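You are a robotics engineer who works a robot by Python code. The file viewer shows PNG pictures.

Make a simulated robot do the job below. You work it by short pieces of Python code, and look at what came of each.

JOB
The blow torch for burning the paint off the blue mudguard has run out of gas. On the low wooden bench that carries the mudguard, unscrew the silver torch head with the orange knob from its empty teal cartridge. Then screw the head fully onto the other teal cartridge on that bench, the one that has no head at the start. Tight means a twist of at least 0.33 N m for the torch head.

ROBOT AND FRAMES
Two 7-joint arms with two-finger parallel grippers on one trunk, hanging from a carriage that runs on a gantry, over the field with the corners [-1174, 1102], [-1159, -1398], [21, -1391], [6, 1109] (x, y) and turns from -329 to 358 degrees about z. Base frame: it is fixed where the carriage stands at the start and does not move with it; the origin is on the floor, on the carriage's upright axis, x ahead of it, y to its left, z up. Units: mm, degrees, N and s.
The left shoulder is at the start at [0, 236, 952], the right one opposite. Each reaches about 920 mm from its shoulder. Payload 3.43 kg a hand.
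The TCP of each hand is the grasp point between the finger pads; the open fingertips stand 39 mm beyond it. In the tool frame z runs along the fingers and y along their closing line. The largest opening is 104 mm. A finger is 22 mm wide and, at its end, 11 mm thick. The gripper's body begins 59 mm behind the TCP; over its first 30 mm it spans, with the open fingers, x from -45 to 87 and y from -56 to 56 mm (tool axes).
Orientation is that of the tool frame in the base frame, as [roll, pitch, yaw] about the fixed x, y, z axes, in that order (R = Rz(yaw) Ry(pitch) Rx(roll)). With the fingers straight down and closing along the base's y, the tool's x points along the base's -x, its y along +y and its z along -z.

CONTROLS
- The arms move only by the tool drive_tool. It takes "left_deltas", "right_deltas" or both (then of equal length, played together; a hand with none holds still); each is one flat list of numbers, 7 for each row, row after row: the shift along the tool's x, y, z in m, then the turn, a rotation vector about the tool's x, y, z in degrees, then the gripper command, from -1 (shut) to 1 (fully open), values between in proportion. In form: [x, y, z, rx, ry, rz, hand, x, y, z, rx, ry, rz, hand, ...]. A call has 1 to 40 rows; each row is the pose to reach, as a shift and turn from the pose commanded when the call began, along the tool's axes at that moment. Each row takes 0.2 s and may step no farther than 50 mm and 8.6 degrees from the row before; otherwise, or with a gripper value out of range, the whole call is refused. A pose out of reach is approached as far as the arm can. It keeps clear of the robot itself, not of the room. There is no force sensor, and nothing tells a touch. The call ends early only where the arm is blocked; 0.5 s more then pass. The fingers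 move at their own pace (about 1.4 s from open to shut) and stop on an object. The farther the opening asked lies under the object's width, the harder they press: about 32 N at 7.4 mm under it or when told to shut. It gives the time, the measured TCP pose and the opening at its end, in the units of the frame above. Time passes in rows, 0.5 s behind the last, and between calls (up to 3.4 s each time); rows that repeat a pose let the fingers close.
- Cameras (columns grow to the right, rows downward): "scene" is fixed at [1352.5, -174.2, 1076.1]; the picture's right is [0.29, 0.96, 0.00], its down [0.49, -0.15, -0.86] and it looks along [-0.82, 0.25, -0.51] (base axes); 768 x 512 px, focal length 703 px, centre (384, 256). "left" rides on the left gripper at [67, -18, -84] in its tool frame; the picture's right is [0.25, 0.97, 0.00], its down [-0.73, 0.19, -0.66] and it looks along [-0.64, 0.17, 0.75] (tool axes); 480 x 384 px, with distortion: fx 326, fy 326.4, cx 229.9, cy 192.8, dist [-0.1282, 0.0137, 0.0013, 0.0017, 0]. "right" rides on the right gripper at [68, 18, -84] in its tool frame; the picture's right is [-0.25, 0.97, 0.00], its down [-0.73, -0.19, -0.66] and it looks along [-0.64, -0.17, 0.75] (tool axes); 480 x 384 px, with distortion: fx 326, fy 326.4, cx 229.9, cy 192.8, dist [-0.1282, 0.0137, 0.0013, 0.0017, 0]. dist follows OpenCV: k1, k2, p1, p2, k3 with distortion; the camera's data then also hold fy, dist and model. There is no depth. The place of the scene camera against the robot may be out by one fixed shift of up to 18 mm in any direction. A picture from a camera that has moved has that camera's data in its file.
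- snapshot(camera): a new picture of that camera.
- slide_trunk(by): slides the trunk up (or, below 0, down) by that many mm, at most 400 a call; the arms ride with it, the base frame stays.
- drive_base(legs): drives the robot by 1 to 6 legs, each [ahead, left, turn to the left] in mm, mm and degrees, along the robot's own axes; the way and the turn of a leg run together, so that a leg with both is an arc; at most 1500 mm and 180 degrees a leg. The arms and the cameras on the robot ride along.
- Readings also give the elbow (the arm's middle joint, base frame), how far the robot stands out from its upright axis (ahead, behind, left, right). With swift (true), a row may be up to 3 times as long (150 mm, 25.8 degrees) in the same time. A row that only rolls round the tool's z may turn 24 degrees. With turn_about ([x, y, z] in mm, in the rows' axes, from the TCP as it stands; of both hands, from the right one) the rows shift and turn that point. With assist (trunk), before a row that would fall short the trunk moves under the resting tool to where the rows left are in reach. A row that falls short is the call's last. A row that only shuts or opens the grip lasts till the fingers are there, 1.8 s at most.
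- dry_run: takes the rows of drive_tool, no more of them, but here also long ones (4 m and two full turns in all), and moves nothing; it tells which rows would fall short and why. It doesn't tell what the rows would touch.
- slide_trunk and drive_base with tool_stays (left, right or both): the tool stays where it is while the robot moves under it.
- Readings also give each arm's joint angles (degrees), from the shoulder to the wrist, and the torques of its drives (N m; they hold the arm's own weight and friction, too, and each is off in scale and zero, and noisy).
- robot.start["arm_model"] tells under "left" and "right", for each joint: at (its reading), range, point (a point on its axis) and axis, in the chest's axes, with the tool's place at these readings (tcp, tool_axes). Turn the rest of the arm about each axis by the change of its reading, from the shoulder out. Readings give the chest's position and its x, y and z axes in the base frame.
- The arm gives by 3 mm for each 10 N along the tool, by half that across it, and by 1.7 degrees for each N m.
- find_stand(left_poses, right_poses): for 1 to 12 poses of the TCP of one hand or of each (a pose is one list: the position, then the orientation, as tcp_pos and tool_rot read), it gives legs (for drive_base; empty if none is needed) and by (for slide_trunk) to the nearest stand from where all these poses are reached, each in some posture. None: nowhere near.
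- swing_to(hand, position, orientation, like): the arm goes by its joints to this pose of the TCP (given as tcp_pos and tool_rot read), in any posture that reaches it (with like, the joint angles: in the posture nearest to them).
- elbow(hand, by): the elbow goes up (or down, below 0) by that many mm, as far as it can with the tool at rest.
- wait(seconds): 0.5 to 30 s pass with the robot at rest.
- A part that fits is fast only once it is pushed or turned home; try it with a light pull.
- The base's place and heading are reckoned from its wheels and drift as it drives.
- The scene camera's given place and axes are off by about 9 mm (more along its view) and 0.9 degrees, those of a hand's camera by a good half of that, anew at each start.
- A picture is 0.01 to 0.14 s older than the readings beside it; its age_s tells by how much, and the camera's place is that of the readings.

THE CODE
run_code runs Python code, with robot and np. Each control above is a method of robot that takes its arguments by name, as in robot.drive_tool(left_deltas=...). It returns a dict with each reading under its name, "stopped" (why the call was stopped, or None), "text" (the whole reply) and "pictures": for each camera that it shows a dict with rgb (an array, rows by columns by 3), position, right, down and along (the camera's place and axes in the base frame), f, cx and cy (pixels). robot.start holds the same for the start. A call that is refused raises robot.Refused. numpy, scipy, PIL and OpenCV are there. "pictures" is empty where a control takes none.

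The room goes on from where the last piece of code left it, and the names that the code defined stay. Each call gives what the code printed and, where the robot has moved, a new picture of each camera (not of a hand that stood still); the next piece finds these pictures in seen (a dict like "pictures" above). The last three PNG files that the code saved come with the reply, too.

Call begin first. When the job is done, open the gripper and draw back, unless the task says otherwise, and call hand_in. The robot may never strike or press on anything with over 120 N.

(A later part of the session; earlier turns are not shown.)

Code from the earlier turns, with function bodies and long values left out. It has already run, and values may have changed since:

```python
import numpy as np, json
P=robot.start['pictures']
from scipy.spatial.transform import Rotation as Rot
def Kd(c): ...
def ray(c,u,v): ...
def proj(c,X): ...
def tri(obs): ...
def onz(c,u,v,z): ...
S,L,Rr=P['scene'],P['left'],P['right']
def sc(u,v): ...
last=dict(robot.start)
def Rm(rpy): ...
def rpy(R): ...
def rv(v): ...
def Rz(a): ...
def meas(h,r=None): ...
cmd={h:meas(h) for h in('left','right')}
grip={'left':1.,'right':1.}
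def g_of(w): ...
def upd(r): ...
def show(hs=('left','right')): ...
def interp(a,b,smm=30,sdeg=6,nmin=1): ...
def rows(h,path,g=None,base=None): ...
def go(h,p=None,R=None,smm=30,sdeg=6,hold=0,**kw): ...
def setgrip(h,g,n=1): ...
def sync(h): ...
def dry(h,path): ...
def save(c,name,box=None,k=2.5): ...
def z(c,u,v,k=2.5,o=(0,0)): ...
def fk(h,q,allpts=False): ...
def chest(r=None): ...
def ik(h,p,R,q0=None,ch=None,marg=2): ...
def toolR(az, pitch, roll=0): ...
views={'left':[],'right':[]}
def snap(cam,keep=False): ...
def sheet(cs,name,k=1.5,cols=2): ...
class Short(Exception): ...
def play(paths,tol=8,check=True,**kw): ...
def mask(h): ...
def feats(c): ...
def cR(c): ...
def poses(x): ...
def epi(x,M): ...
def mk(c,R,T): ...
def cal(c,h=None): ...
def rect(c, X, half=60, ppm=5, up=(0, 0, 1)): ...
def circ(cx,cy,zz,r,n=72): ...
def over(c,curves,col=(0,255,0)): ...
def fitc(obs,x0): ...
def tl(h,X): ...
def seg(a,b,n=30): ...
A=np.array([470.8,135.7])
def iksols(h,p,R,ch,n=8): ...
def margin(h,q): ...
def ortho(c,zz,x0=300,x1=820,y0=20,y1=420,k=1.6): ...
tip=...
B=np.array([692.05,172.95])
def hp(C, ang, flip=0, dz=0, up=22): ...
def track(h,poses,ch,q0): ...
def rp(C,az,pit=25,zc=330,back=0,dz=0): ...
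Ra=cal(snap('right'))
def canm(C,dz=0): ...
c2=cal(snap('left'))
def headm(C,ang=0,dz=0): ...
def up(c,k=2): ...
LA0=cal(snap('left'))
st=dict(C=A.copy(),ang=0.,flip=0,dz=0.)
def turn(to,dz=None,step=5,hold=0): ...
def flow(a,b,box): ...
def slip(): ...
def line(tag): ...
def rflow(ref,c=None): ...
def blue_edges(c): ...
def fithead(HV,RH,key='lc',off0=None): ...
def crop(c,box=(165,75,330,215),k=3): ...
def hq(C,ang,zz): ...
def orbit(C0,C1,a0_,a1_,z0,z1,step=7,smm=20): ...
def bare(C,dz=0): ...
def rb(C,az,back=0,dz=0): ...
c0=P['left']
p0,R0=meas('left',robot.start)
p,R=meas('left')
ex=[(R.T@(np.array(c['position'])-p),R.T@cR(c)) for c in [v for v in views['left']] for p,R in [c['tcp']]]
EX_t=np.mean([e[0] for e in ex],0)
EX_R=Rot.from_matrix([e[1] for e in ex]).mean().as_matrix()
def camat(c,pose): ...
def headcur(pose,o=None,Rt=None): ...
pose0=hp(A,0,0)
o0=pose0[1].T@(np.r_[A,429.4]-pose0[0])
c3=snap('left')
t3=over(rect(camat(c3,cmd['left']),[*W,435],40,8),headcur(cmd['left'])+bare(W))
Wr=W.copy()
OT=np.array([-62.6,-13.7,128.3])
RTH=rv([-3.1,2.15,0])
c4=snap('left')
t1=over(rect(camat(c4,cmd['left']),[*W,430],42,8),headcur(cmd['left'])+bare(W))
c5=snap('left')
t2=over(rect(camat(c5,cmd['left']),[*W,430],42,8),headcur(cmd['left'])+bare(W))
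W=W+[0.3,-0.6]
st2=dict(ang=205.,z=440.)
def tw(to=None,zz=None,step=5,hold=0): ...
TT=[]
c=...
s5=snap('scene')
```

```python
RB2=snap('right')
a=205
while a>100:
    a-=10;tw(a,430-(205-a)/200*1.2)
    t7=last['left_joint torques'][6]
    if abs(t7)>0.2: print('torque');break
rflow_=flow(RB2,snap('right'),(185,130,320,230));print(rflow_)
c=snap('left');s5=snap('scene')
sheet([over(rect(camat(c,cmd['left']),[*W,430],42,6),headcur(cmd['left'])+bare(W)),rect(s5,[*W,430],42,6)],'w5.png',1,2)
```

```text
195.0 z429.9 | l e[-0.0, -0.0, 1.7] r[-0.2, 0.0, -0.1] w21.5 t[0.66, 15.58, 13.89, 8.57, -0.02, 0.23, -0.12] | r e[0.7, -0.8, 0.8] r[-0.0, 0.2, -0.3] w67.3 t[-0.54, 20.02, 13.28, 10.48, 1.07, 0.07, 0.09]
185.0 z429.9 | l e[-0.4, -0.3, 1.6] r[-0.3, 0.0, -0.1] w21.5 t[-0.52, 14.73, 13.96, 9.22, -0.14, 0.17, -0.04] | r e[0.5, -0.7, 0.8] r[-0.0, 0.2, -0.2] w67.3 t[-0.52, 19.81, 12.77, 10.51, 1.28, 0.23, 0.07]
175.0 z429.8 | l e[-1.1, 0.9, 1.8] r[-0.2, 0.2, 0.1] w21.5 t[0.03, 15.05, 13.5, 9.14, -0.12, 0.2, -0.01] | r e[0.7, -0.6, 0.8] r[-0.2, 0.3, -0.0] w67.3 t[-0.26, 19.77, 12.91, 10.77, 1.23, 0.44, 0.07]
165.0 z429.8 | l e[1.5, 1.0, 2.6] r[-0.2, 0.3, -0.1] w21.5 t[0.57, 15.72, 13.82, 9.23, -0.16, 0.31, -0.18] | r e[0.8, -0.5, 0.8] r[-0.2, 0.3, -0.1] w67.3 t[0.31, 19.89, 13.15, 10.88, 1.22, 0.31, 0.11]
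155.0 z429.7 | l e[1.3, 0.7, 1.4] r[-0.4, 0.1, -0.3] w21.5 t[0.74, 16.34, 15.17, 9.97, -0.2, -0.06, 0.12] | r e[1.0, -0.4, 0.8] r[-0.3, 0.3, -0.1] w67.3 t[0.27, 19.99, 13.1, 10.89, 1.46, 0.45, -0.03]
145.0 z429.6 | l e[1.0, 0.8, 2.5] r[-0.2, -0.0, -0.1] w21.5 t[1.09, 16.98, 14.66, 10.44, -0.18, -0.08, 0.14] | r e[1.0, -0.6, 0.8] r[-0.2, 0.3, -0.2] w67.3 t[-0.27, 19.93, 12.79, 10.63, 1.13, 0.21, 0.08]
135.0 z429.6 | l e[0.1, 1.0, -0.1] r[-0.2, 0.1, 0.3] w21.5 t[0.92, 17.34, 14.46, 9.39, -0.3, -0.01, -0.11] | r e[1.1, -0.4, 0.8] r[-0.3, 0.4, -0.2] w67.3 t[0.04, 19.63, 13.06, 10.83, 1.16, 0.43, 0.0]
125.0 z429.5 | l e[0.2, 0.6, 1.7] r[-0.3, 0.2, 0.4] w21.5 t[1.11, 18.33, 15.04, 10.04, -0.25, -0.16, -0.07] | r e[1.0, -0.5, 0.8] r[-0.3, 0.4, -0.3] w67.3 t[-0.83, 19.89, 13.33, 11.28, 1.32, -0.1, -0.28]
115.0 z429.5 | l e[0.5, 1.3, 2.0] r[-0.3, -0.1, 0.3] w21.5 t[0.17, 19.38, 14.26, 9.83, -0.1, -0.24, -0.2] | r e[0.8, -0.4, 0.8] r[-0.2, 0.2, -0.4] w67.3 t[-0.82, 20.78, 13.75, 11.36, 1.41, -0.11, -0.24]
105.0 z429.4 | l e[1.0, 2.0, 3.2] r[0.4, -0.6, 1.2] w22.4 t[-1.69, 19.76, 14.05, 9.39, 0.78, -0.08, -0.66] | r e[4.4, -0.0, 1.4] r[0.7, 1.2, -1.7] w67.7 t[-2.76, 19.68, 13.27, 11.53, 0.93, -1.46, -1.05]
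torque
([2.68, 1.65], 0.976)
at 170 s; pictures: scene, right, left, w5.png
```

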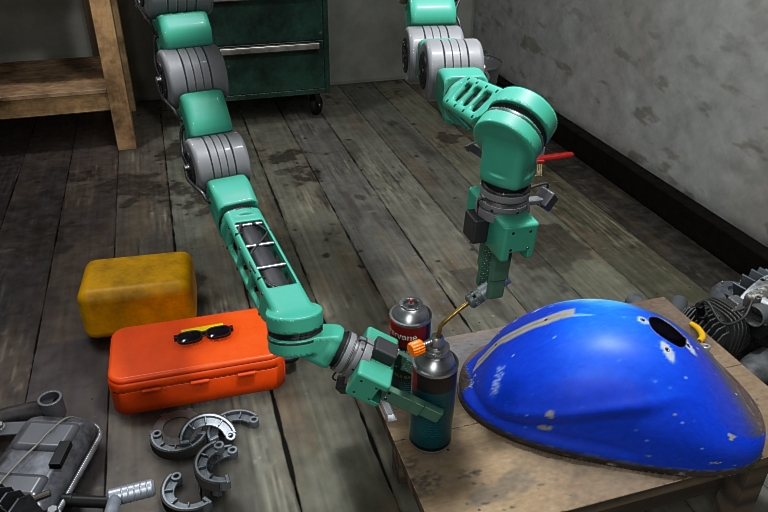

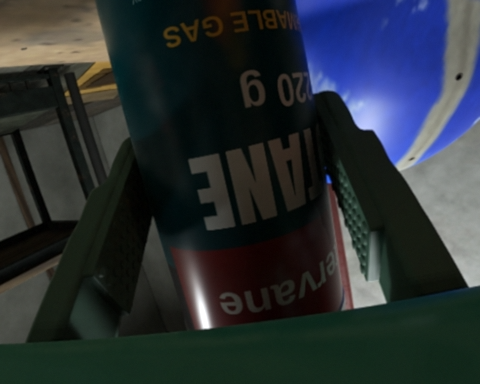

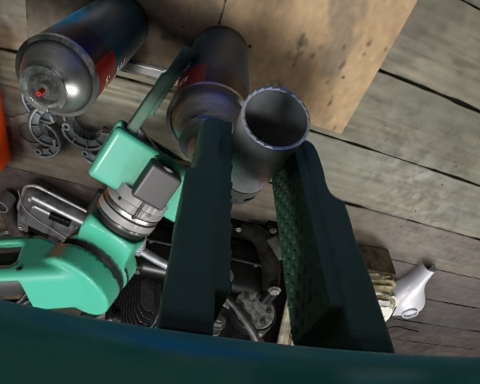

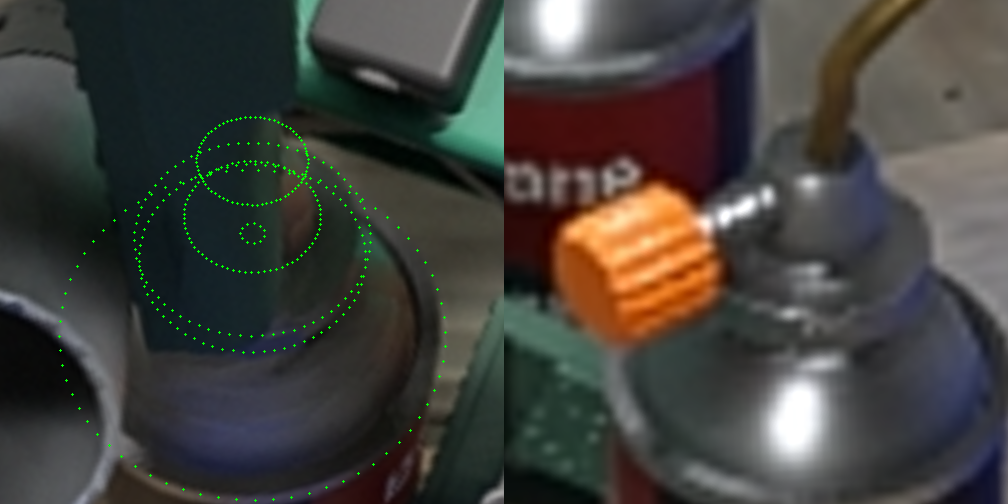

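```python
r=upd(robot.wait(seconds=0.5));line('hold')
tw(106.5);tw(108)
print(flow(RB2,snap('right'),(185,130,320,230)))
```

```text
hold | l e[0.8, 2.0, 3.2] r[0.3, -0.6, 1.3] w22.4 t[-1.84, 19.2, 14.25, 9.81, 0.86, -0.07, -0.59] | r e[4.3, -0.1, 1.3] r[0.8, 1.1, -1.7] w67.7 t[-2.98, 19.34, 13.43, 11.62, 0.89, -1.45, -1.03]
106.5 z429.4 | l e[3.4, 1.4, 2.1] r[0.1, -0.5, 0.4] w22.4 t[-1.18, 19.48, 14.27, 9.68, 0.54, 0.29, -0.37] | r e[4.2, -0.5, 1.3] r[0.7, 1.1, -1.3] w67.7 t[-3.09, 19.04, 13.77, 11.96, 0.89, -1.11, -0.87]
108.0 z429.4 | l e[1.3, 2.2, 4.3] r[-0.2, -0.8, 0.4] w22.4 t[-1.2, 19.39, 13.81, 9.16, 0.3, 0.18, -0.18] | r e[3.4, -0.7, 2.5] r[0.6, 0.6, -0.9] w67.7 t[-2.52, 20.24, 13.73, 11.59, 1.11, -0.94, -0.6]
([2.78, 1.7], 0.977)
at 172 s; pictures: scene, left
```

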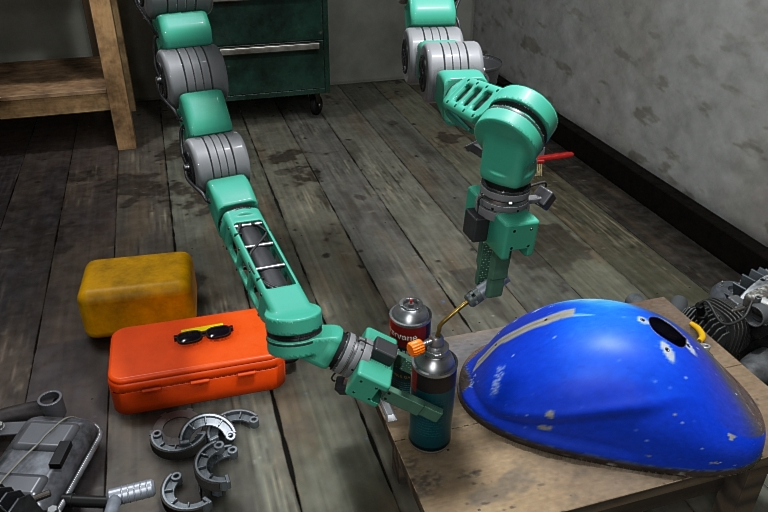

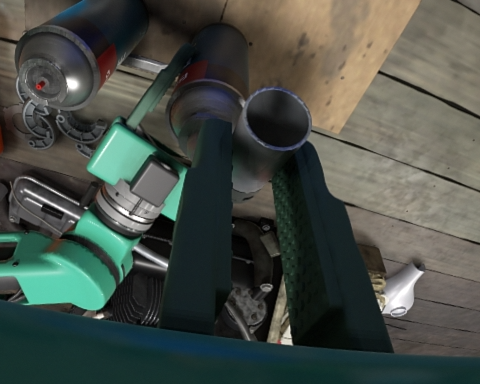

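```python
setgrip('left',g_of(25));line('w25')
setgrip('left',g_of(40));setgrip('left',g_of(60));line('w60')
ca=cal(snap('left'))
go('left',cmd['left'][0]+[0,0,62],smm=12,hold=1);line('up')
cb=cal(snap('left'));print(flow(RB2,snap('right'),(185,130,320,230)))
s5=snap('scene')
sheet([over(rect(c,[*W,435],45,7),canm(W)) for c in (ca,cb)]+[rect(s5,[*W,435],45,7)],'w6.png',1,3)
```

```text
w25 | l e[-0.8, -0.3, -2.0] r[-0.1, -0.2, -0.1] w25.0 t[0.19, 22.75, 16.32, 11.09, -0.25, 0.18, -0.08] | r e[0.3, -0.3, 2.0] r[0.2, 0.2, -0.3] w67.7 t[-0.92, 19.89, 13.45, 11.44, 1.33, -0.36, -0.27]
w60 | l e[0.1, 0.7, -2.3] r[-0.1, -0.2, -0.1] w60.0 t[0.5, 22.01, 16.55, 11.49, -0.17, 0.41, 0.02] | r e[-0.2, -0.4, 1.8] r[0.1, -0.3, 0.2] w67.7 t[0.11, 20.0, 13.38, 11.13, 1.28, 0.39, 0.1]
up | l e[0.6, -1.2, 0.2] r[-0.1, -0.2, -0.1] w60.0 t[0.32, 22.9, 16.62, 10.85, -0.3, 0.48, -0.07] | r e[-0.2, -0.4, 1.8] r[0.1, -0.3, 0.1] w67.7 t[0.06, 19.84, 13.23, 11.02, 1.18, 0.26, 0.16]
([2.9, 1.77], 0.98)
at 176 s; pictures: scene, right, left, w6.png
```

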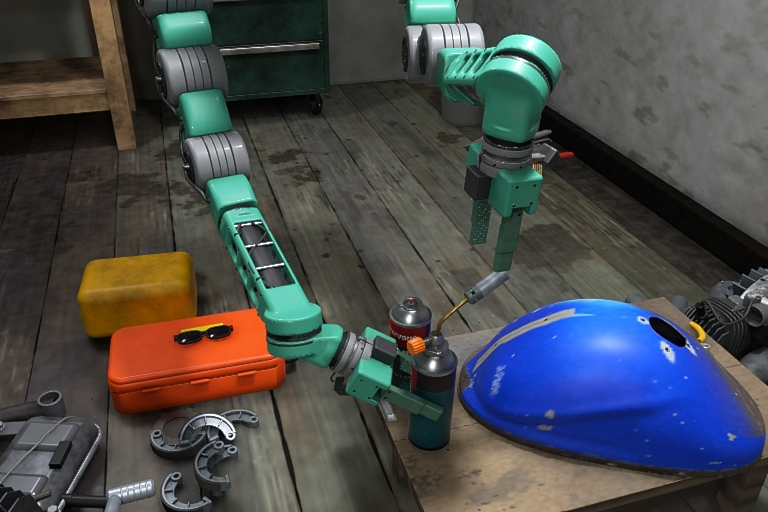

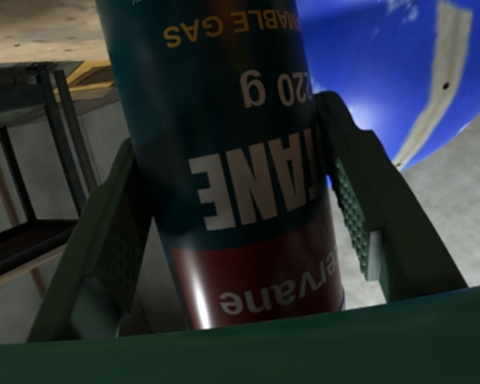

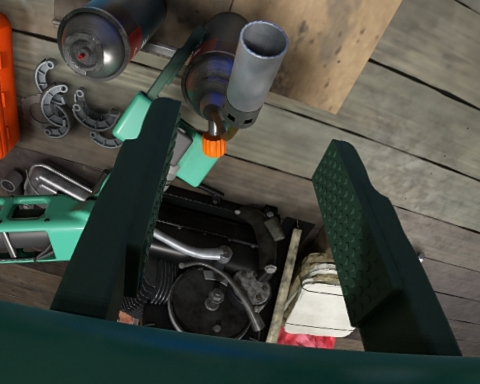

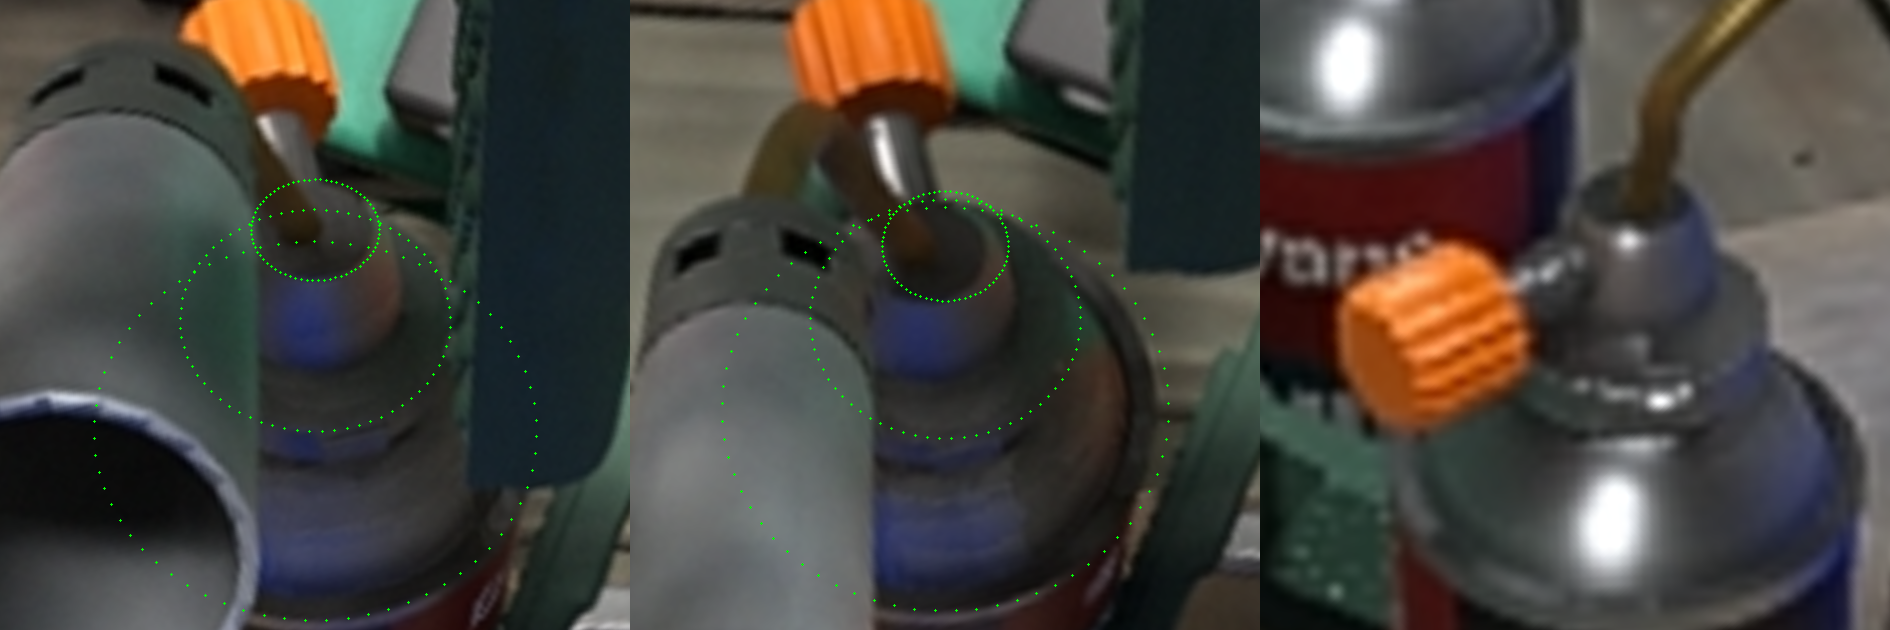

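```python
setgrip('right',g_of(66));setgrip('right',g_of(72));setgrip('right',g_of(96))
go('right',*rb(Wr,68,back=60,dz=2),smm=12)
go('right',*rp(Wr,68,back=140,dz=70),smm=20,hold=1);show(['right'])
Rc=cal(snap('right'))
go('right',*rp(Wr,68,back=85,dz=108),smm=20,hold=1);show(['right'])
Rd=cal(snap('right'))
def ticks(c,C):
    return over(c,[circ(*C,407.5,34.5),circ(*C,455,8.5)])
sheet([ticks(rect(Ra,[*A,432],40,8),A),ticks(rect(Rc,[*W,432],40,8),W),ticks(rect(Rd,[*W,432],40,8),W)],'w7.png',1,3)
print(Ra['position'],Rc['position'],Rd['position'])
```

```text
right p [531.  -12.4 409. ] rpy [-179.7   65.1 -111.8] w 96.0 | err [-0.4  0.5  1.4] [0.05, -0.15, -0.07]
   q [  4.6   0.1  17.3  70.7  89.8 -87.1 -58.8] tau [-0.03, 15.01, 11.8, 10.83, 1.38, 0.48, 0.07] elb [84.4, -163.6, 550.9]
   clock 182.1 stopped None chest [-0.4, 79.2, 853.3]
right p [551.   38.2 446.3] rpy [-179.7   65.  -111.8] w 96.0 | err [-1.   0.1  0.7] [-0.05, -0.12, -0.07]
   q [ -1.8   2.3  19.3  71.1  85.7 -82.6 -53.2] tau [0.28, 15.98, 12.48, 11.22, 1.35, 0.62, 0.07] elb [101.3, -154.5, 556.7]
   clock 183.4 stopped None chest [-0.6, 78.9, 853.3]
[325.2 -82.5 379.3] [ 474.3 -103.8  381.7] [494.2 -53.5 417.6]
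at 183 s; pictures: scene, right, w7.png
```

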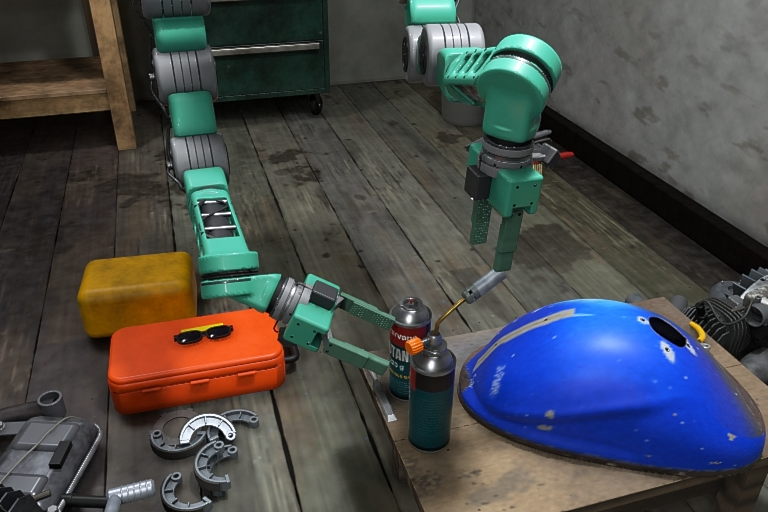

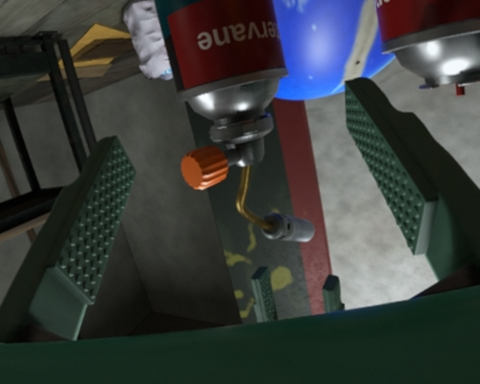

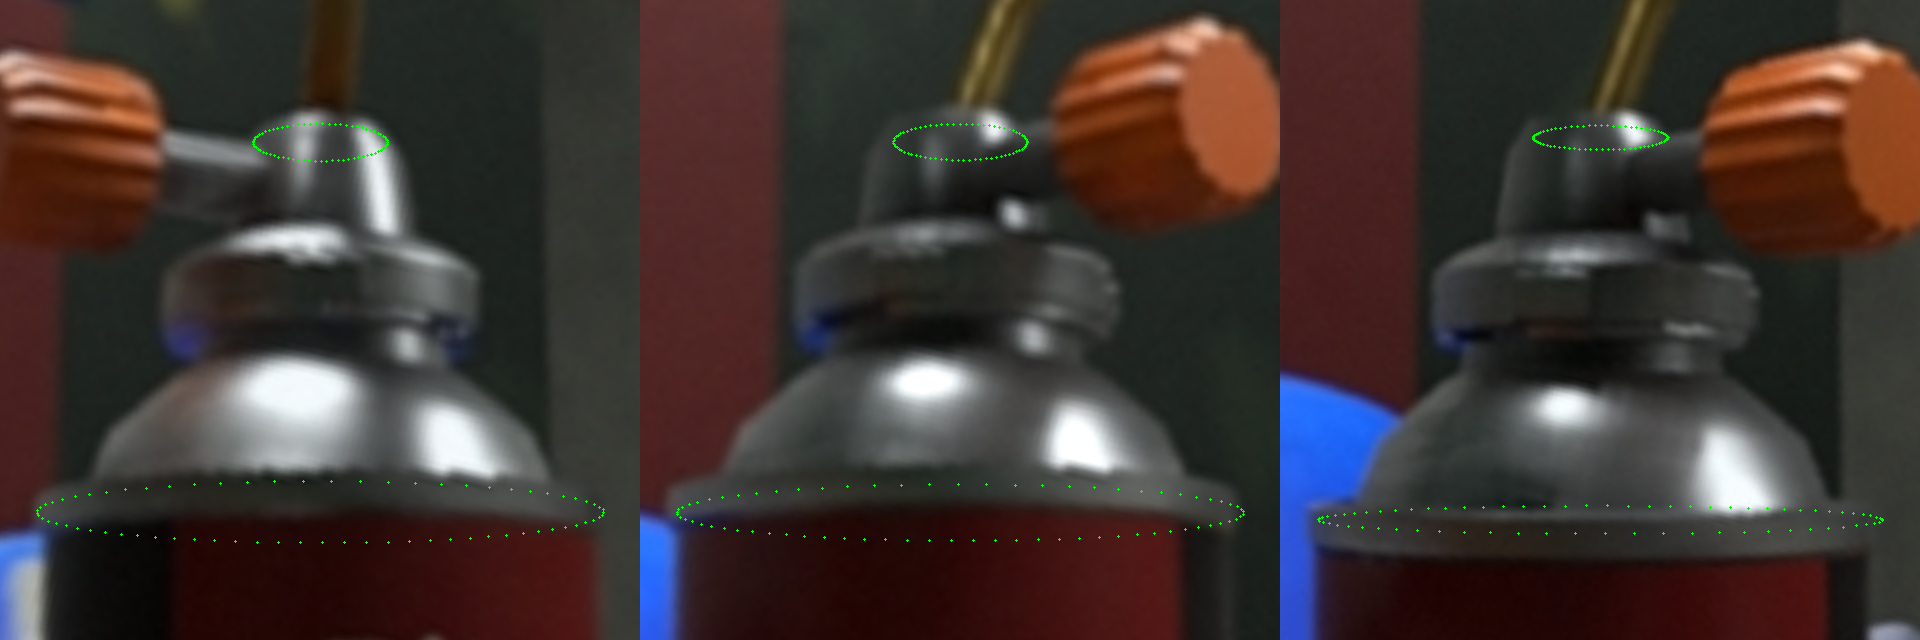

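```python
cb=cal(snap('left'))
ang0=113.;C2=np.array([589.8,131.4])
tipw=lambda C,a:(tip-np.r_[A,0])@Rz(a).T+np.r_[C,0]
go('left',[560,215,640],toolR(-60,90),hold=1);cc=cal(snap('left'))
X=(np.r_[W,480]+tipw(W,ang0))/2
TV=[rect(c,X,85,4) for c in (cb,cc,Rd)]
sheet([over(c,headm(C2,ang0)+[circ(*C2,407.5,34.5)]) for c in TV],'w8.png',1,3)
```

```text
at 185 s; pictures: scene, left
```

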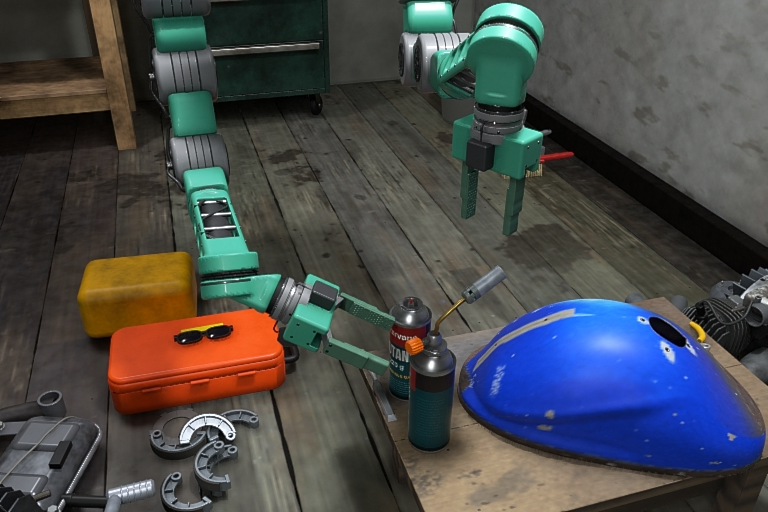

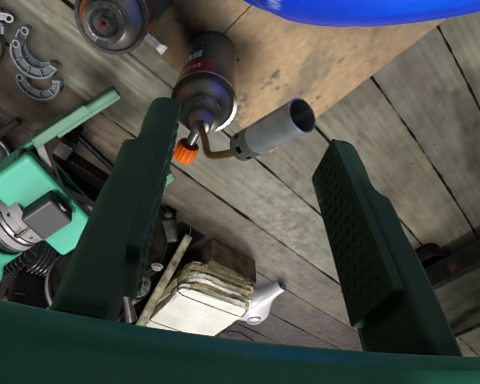

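View /workdir/runs/start0/w8.png

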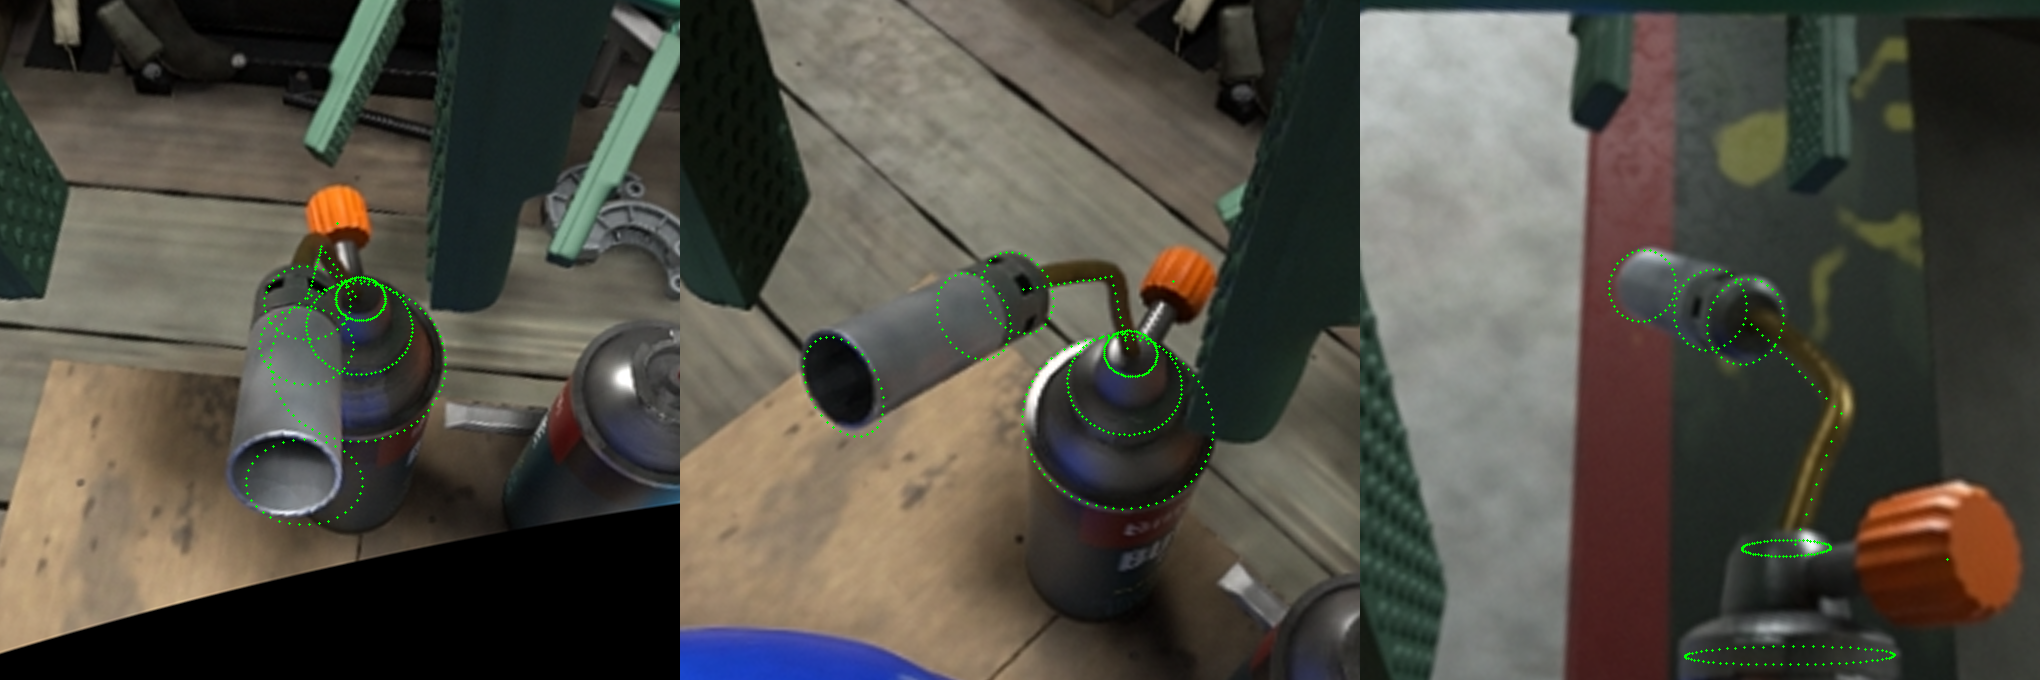

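```python
tp,e=tri([(TV[0],286,472),(TV[1],160,378),(TV[2],286,282)]);print(tp,e)
C2=np.array([589.8,131.2])
ang0=np.degrees(np.arctan2(*(tp[:2]-C2)[::-1])-np.arctan2(*(tip[:2]-A)[::-1]));print(ang0,np.hypot(*(tp[:2]-C2)),np.hypot(*(tip[:2]-A)))
go('right',*rb(Wr,68,back=90,dz=10),smm=20)
go('right',*rb(Wr,68,back=30,dz=0),smm=15)
go('right',*rb(Wr,68,dz=-1),smm=10,hold=1)
setgrip('right',g_of(76));setgrip('right',g_of(67));setgrip('right',g_of(62));setgrip('right',-1,2)
RB3=snap('right')
go('left',*hp(C2,ang0,0,dz=70))
go('left',*hp(C2,ang0,0,dz=0),smm=12,hold=2);line('straddle')
c=snap('left')
sheet([over(up(camat(c,cmd['left'])),headm(C2,ang0)),over(up(camat(c2,hp(A,0,0))),headm(A,0))],'w9.png',1,2)
```

```text
[594.8 225.  550.7] [1.6 0.6 1.1]
111.78254614304515 93.9171772927733 94.52631167627473
straddle | l e[0.3, -0.3, -0.4] r[-0.2, 0.2, 0.2] w60.0 t[0.55, 20.76, 17.21, 11.81, -0.21, 0.2, -0.05] | r e[0.7, 1.0, 0.0] r[0.2, -0.1, 0.0] w66.9 t[0.32, 19.31, 12.93, 10.76, 1.23, 0.28, 0.07]
at 196 s; pictures: scene, right, left, w9.png
```

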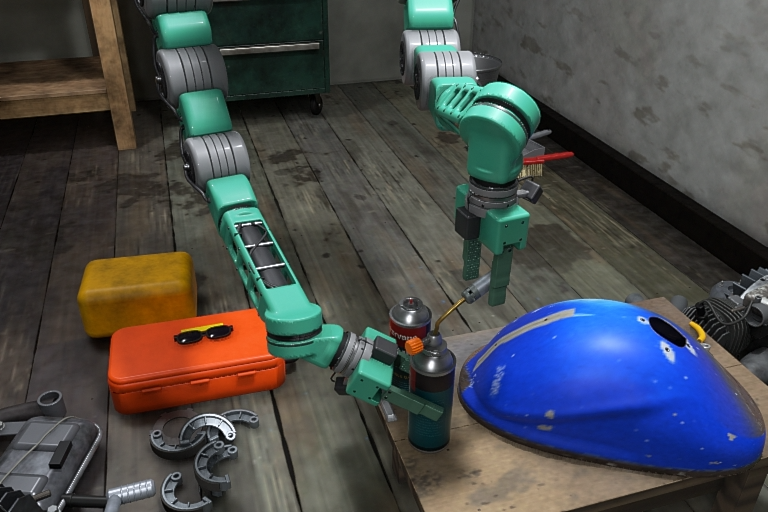

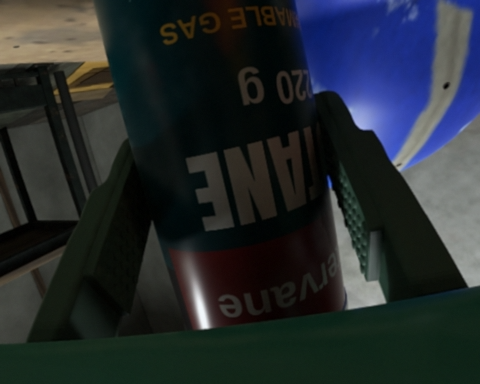

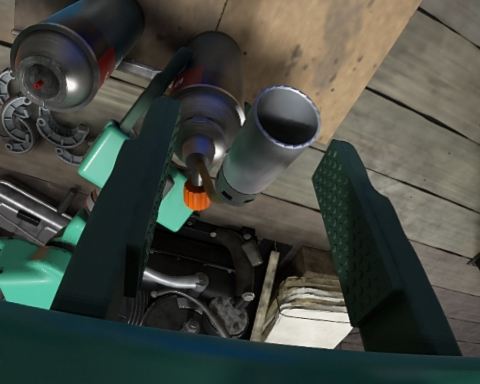

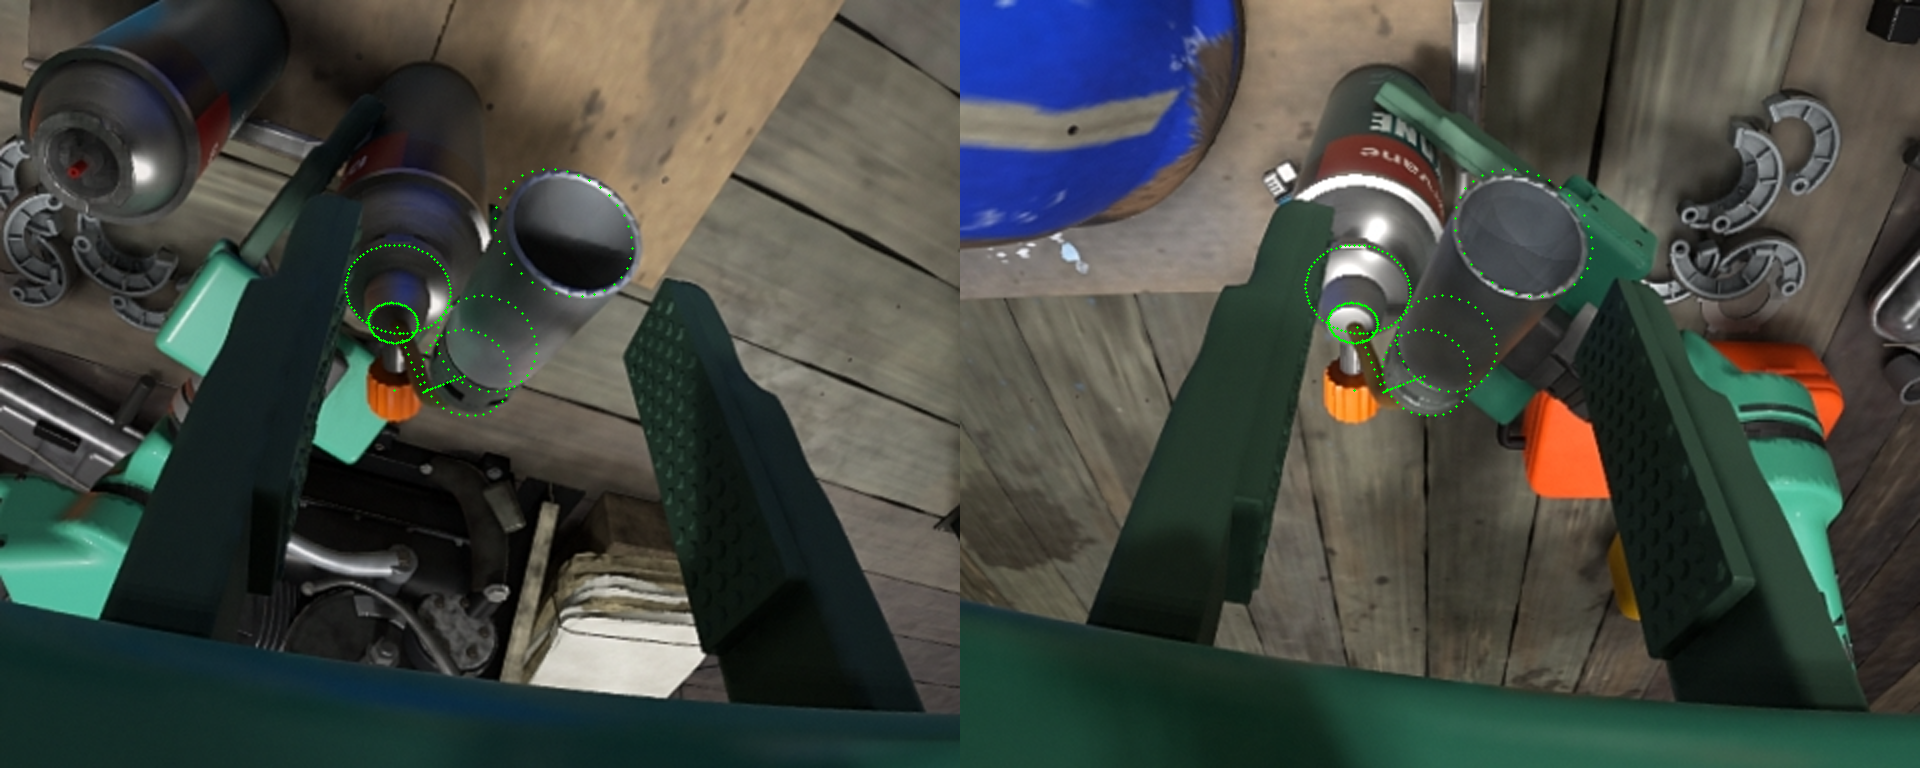

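```python
ang1=110.2
go('left',*hp(C2,ang1,0,dz=0),hold=1)
setgrip('left',g_of(30));setgrip('left',g_of(20));setgrip('left',-1,2)
st.update(C=C2,ang=ang1,flip=0,dz=0.)
line('gripped');LB0=snap('left');RB3=snap('right')
for i in range(1,8):
    turn(ang1-0.7*i,hold=1)
    t=[last['left_joint torques'][6]]
    for k_ in range(2): t.append(upd(robot.wait(seconds=0.5))['left_joint torques'][6])
    print('    ang',round(st['ang'],1),'t7',t,'yaw',last['left_tool_rot'][2],'right yaw err',round(np.degrees(Rot.from_matrix(meas('right')[1]@cmd['right'][1].T).as_rotvec())[2],2),flow(RB3,snap('right'),(185,130,320,230)))
    if np.mean(t)<-0.47: break
```

```text
gripped | l e[-0.1, -0.3, -1.7] r[-0.1, 0.1, -0.0] w21.5 t[0.52, 22.12, 17.66, 11.71, -0.23, 0.15, -0.04] | r e[0.9, 1.2, 0.1] r[0.3, 0.1, -0.1] w66.9 t[-0.82, 18.59, 12.39, 10.41, 1.08, -0.26, -0.15]
110 dz0.0 | l e[-0.8, -0.1, -1.7] r[-0.1, 0.1, 0.5] w21.5 t[0.56, 24.25, 19.27, 12.41, -0.57, -0.02, -0.23] | r e[0.6, 1.5, 0.2] r[0.2, 0.2, -0.5] w66.9 t[0.24, 18.49, 12.0, 10.07, 0.9, -0.29, -0.18]
    ang 109.5 t7 [-0.23, -0.26, -0.34] yaw 95.1 right yaw err -0.45 ([0.05, -0.03], 0.999)
109 dz0.0 | l e[-1.2, 0.3, -1.6] r[-0.1, 0.1, 0.8] w21.5 t[0.36, 25.5, 20.05, 13.9, -0.49, -0.28, -0.51] | r e[-1.4, 1.8, 1.6] r[0.2, 0.2, -0.8] w66.9 t[0.23, 16.96, 11.65, 9.93, 0.53, -0.41, -0.34]
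    ang 108.8 t7 [-0.51, -0.45, -0.51] yaw 94.6 right yaw err -0.78 ([0.05, -0.04], 0.999)
at 203 s; pictures: scene, left
```

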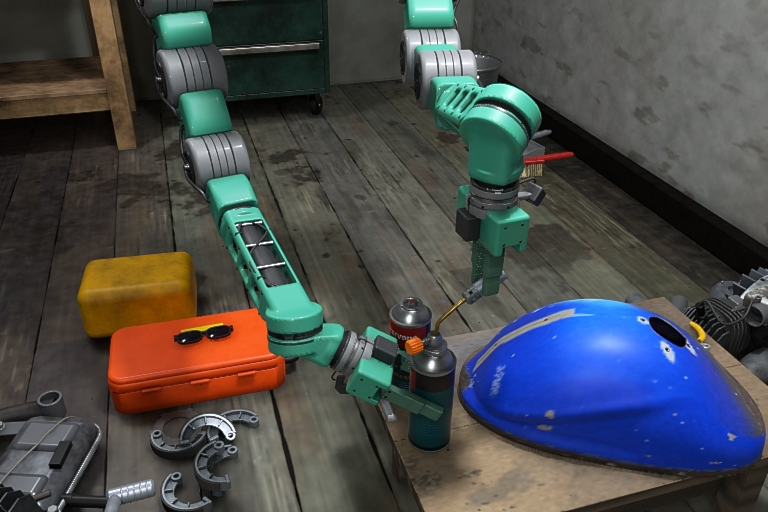

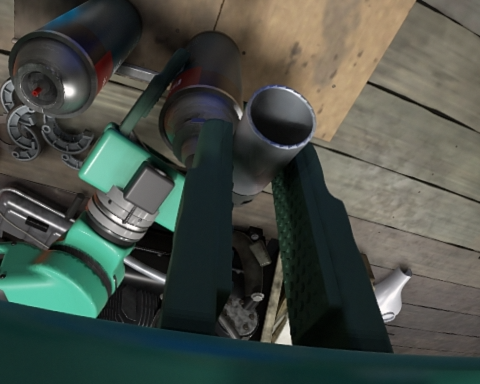

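```python
setgrip('left',g_of(26));setgrip('left',g_of(42));setgrip('left',g_of(64));line('open')
go('left',cmd['left'][0]+[0,0,75],smm=12)
grip['left']=1.
go('left',[510,260,640],toolR(-45,90));line('parked')
RB4=snap('right')
go('right',*rb(Wr,68,dz=14),smm=4,hold=1);line('lift');print(flow(RB4,snap('right'),(185,130,320,230)))
path=[rb(Wr+(B-Wr)*t,68-23*t,dz=14) for t in np.arange(1,15)/14]
play({'right':path+[path[-1]]});line('over B');print(flow(RB4,snap('right'),(185,130,320,230)))
print(last['chest position'],last['right_joint angles'])
```

```text
open | l e[-1.3, -0.4, 0.0] r[0.1, 0.0, -0.1] w63.4 t[0.55, 21.7, 16.66, 11.01, -0.27, 0.29, -0.03] | r e[-1.7, 1.3, 1.4] r[0.2, -0.1, 0.2] w66.9 t[0.31, 19.56, 12.92, 10.63, 1.17, 0.31, 0.09]
parked | l e[0.9, 0.8, -0.7] r[-0.2, -0.2, 0.2] w103.5 t[-0.03, 16.06, 16.03, 10.5, -0.33, 0.4, -0.05] | r e[-1.8, 1.2, 1.4] r[0.4, -0.1, 0.1] w66.9 t[0.23, 19.48, 13.43, 11.1, 0.99, 0.44, 0.17]
lift | l e[0.7, 0.8, -1.1] r[-0.1, -0.1, -0.1] w103.5 t[0.32, 15.92, 16.46, 10.7, -0.28, 0.33, 0.01] | r e[1.6, 1.7, 1.0] r[-0.1, -0.0, 0.0] w66.9 t[0.47, 22.18, 15.45, 12.82, 1.83, 0.57, 0.13]
([-0.01, -0.03], 0.999)
over B | l e[1.3, 0.4, -1.2] r[-0.1, -0.1, -0.1] w103.5 t[0.36, 16.39, 16.35, 10.37, -0.25, 0.35, 0.01] | r e[0.7, -0.9, 1.0] r[0.0, 0.2, 0.4] w66.9 t[0.34, 27.08, 16.91, 13.21, 1.07, 0.4, 0.14]
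([0.16, -0.01], 0.762)
[-0.0, 79.7, 856.6] [-18.4, 41.5, -2.1, 29.7, 77.9, -29.2, -74.0]
at 215 s; pictures: scene, right, left
```

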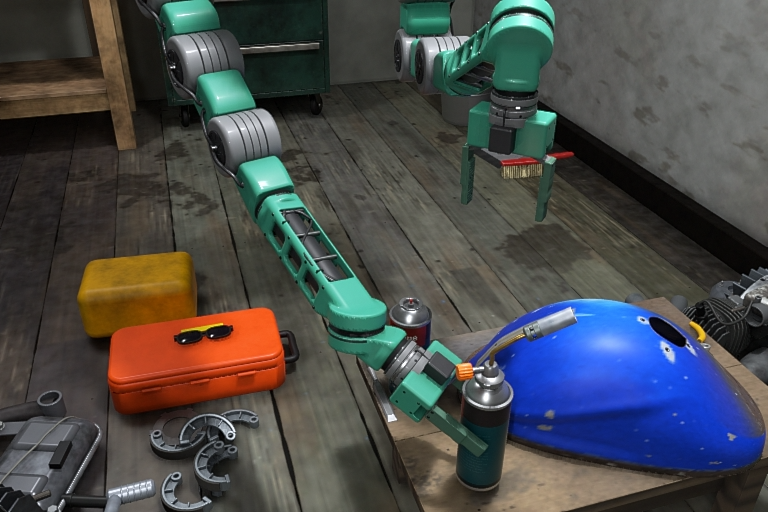

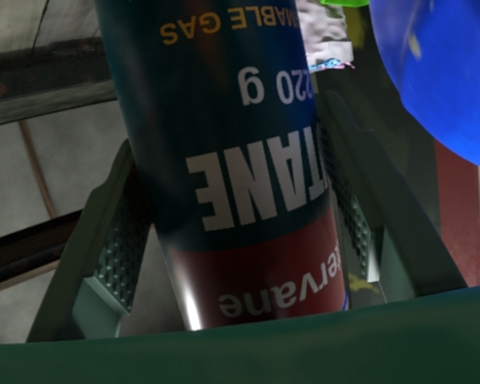

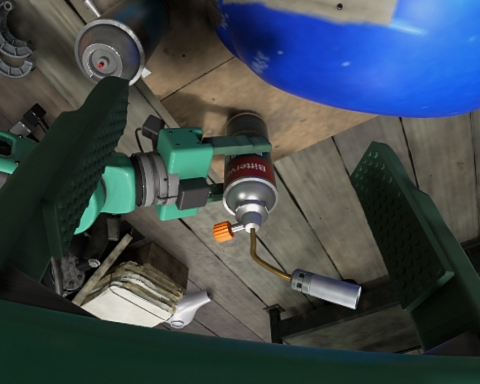

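```python
z0=meas('right')[0][2];r=upd(robot.slide_trunk(by=-10))
for h in cmd: cmd[h]=(cmd[h][0]+[0,0,-10],cmd[h][1])
line('slid');print(last['chest position'])
for dzr in (2,1,0,-1,-1.7,-2.4,-3.1,-3.8):
    go('right',*rb(B,45,dz=dzr),hold=1);t=last['right_joint torques'];print(dzr,t,meas('right')[0])
    if t[3]<10.9: break
```

```text
slid | l e[0.6, 1.2, -1.7] r[-0.1, -0.2, -0.1] w103.5 t[0.5, 15.69, 15.99, 11.07, -0.23, 0.24, 0.06] | r e[1.8, 1.0, -0.5] r[0.0, 0.2, 0.2] w66.9 t[0.35, 27.77, 16.1, 12.53, 1.12, 0.41, 0.08]
[0.5, 79.7, 847.1]
2 [0.3, 27.74, 16.54, 12.35, 0.94, 0.33, 0.15] [681.4 161.7 353.9]
1 [0.26, 27.31, 16.54, 12.84, 1.04, 0.38, 0.14] [681.2 161.8 353.9]
0 [0.3, 27.35, 16.46, 12.56, 0.96, 0.35, 0.14] [682.4 161.1 353.6]
-1 [0.71, 27.19, 15.68, 12.48, 1.04, 0.25, 0.08] [682.1 161.1 352.6]
-1.7 [0.21, 25.8, 15.25, 11.27, 0.81, 0.26, 0.17] [682.  160.9 352.5]
-2.4 [0.31, 25.35, 14.79, 10.88, 0.75, 0.22, 0.16] [682.  160.9 352.5]
at 220 s; pictures: scene, right, left
```

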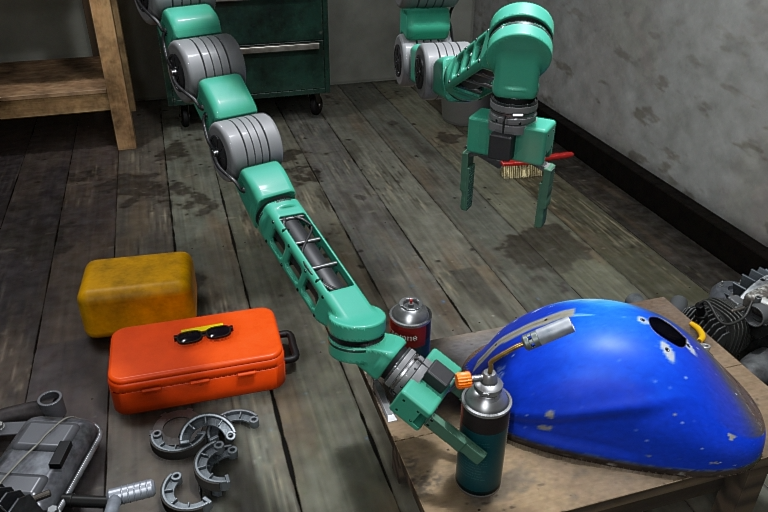

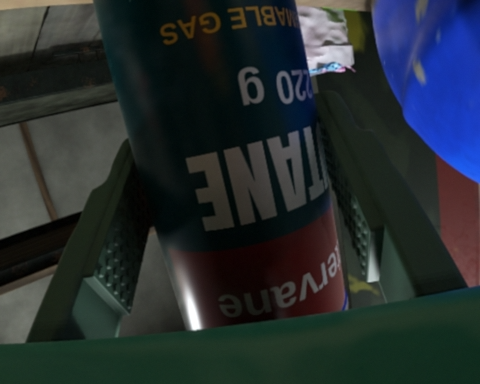

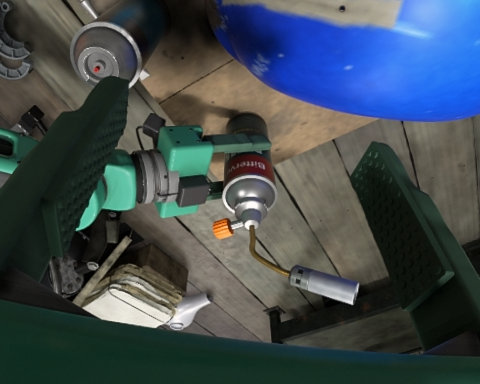

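```python
setgrip('right',g_of(66));setgrip('right',g_of(72));setgrip('right',1.)
go('right',*rb(B,45,back=70,dz=2),smm=12)
go('right',*rb(B,45,back=255,dz=20),smm=22)
go('right',[430,-130,470],smm=25)
go('left',[450,290,630],toolR(-45,90))
r=upd(robot.slide_trunk(by=100))
for h in cmd: sync(h)
r=upd(robot.wait(seconds=3));show()
Sf=snap('scene');Lf=cal(snap('left'))
a_=S['rgb'][230:512,330:768];b_=Sf['rgb'][230:512,330:768]
d_=np.clip(abs(a_.astype(int)-b_.astype(int))*4,0,255).astype(np.uint8)
sheet([a_,b_,d_],'final.png',2,2)
```

```text
Traceback (most recent call last):
  File "code53", line 6, in <module>
    go('left',[450,290,630],toolR(-45,90))
    ~~^^^^^^^^^^^^^^^^^^^^^^^^^^^^^^^^^^^^
  File "code3", line 58, in go
    return play({h:path},**kw)
  File "code8", line 15, in play
    if 'short' in t: raise Short('dry run: '+t)
                     ^^^^^^^^^^^^^^^^^^^^^^^^^^
Short: dry run: left hand would fall short: row 3 (row 3: joint 3, 6 at its end (1 is at the shoulder); short by 21.0 mm and 0.0 degrees; the last pose is in reach with the trunk moved by 50.0 mm; with assist the robot looks for a place from which the rows are in reach)
at 229 s; pictures: scene, right
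```

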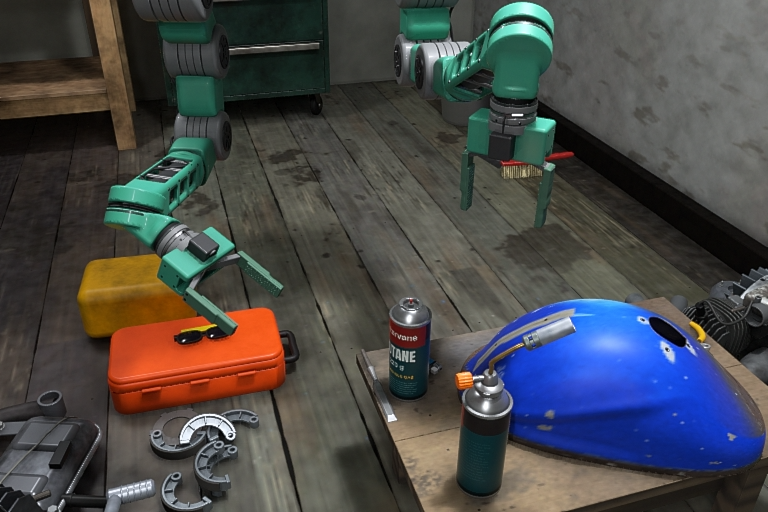

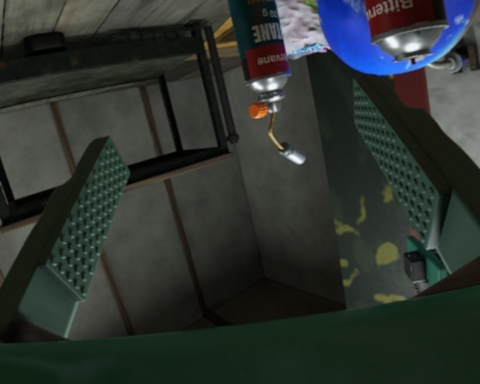

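```python
r=upd(robot.slide_trunk(by=100))
r=upd(robot.wait(seconds=3))
for h in cmd: sync(h)
show()
Sf=snap('scene')
a_=S['rgb'][230:512,330:768];b_=Sf['rgb'][230:512,330:768]
d_=np.clip(abs(a_.astype(int)-b_.astype(int))*4,0,255).astype(np.uint8)
sheet([a_,b_,d_],'final.png',2,2)
```

```text
left p [510.5 260.7 729.4] rpy [-180.     0.2  134.9] w 103.5 | err [0. 0. 0.] [0.0, 0.0, 0.0]
   q [ -6.1  -1.5  86.4  31.8 110.8 158.6  71.8] tau [0.42, 16.24, 16.29, 10.67, -0.22, 0.32, -0.03] elb [159.4, 295.7, 811.3]
right p [ 431.2 -128.6  569.6] rpy [ 180.    63.  -134.9] w 104.0 | err [0. 0. 0.] [0.0, 0.0, 0.0]
   q [ 20.1 -34.   30.5 102.   83.2 -86.  -45.4] tau [0.25, 5.7, 9.85, 11.33, 1.19, 0.66, 0.12] elb [-56.4, -135.7, 651.5]
   clock 233.9 stopped None chest [0.2, 79.9, 946.5]
at 234 s; pictures: scene, right, left, final.png
```

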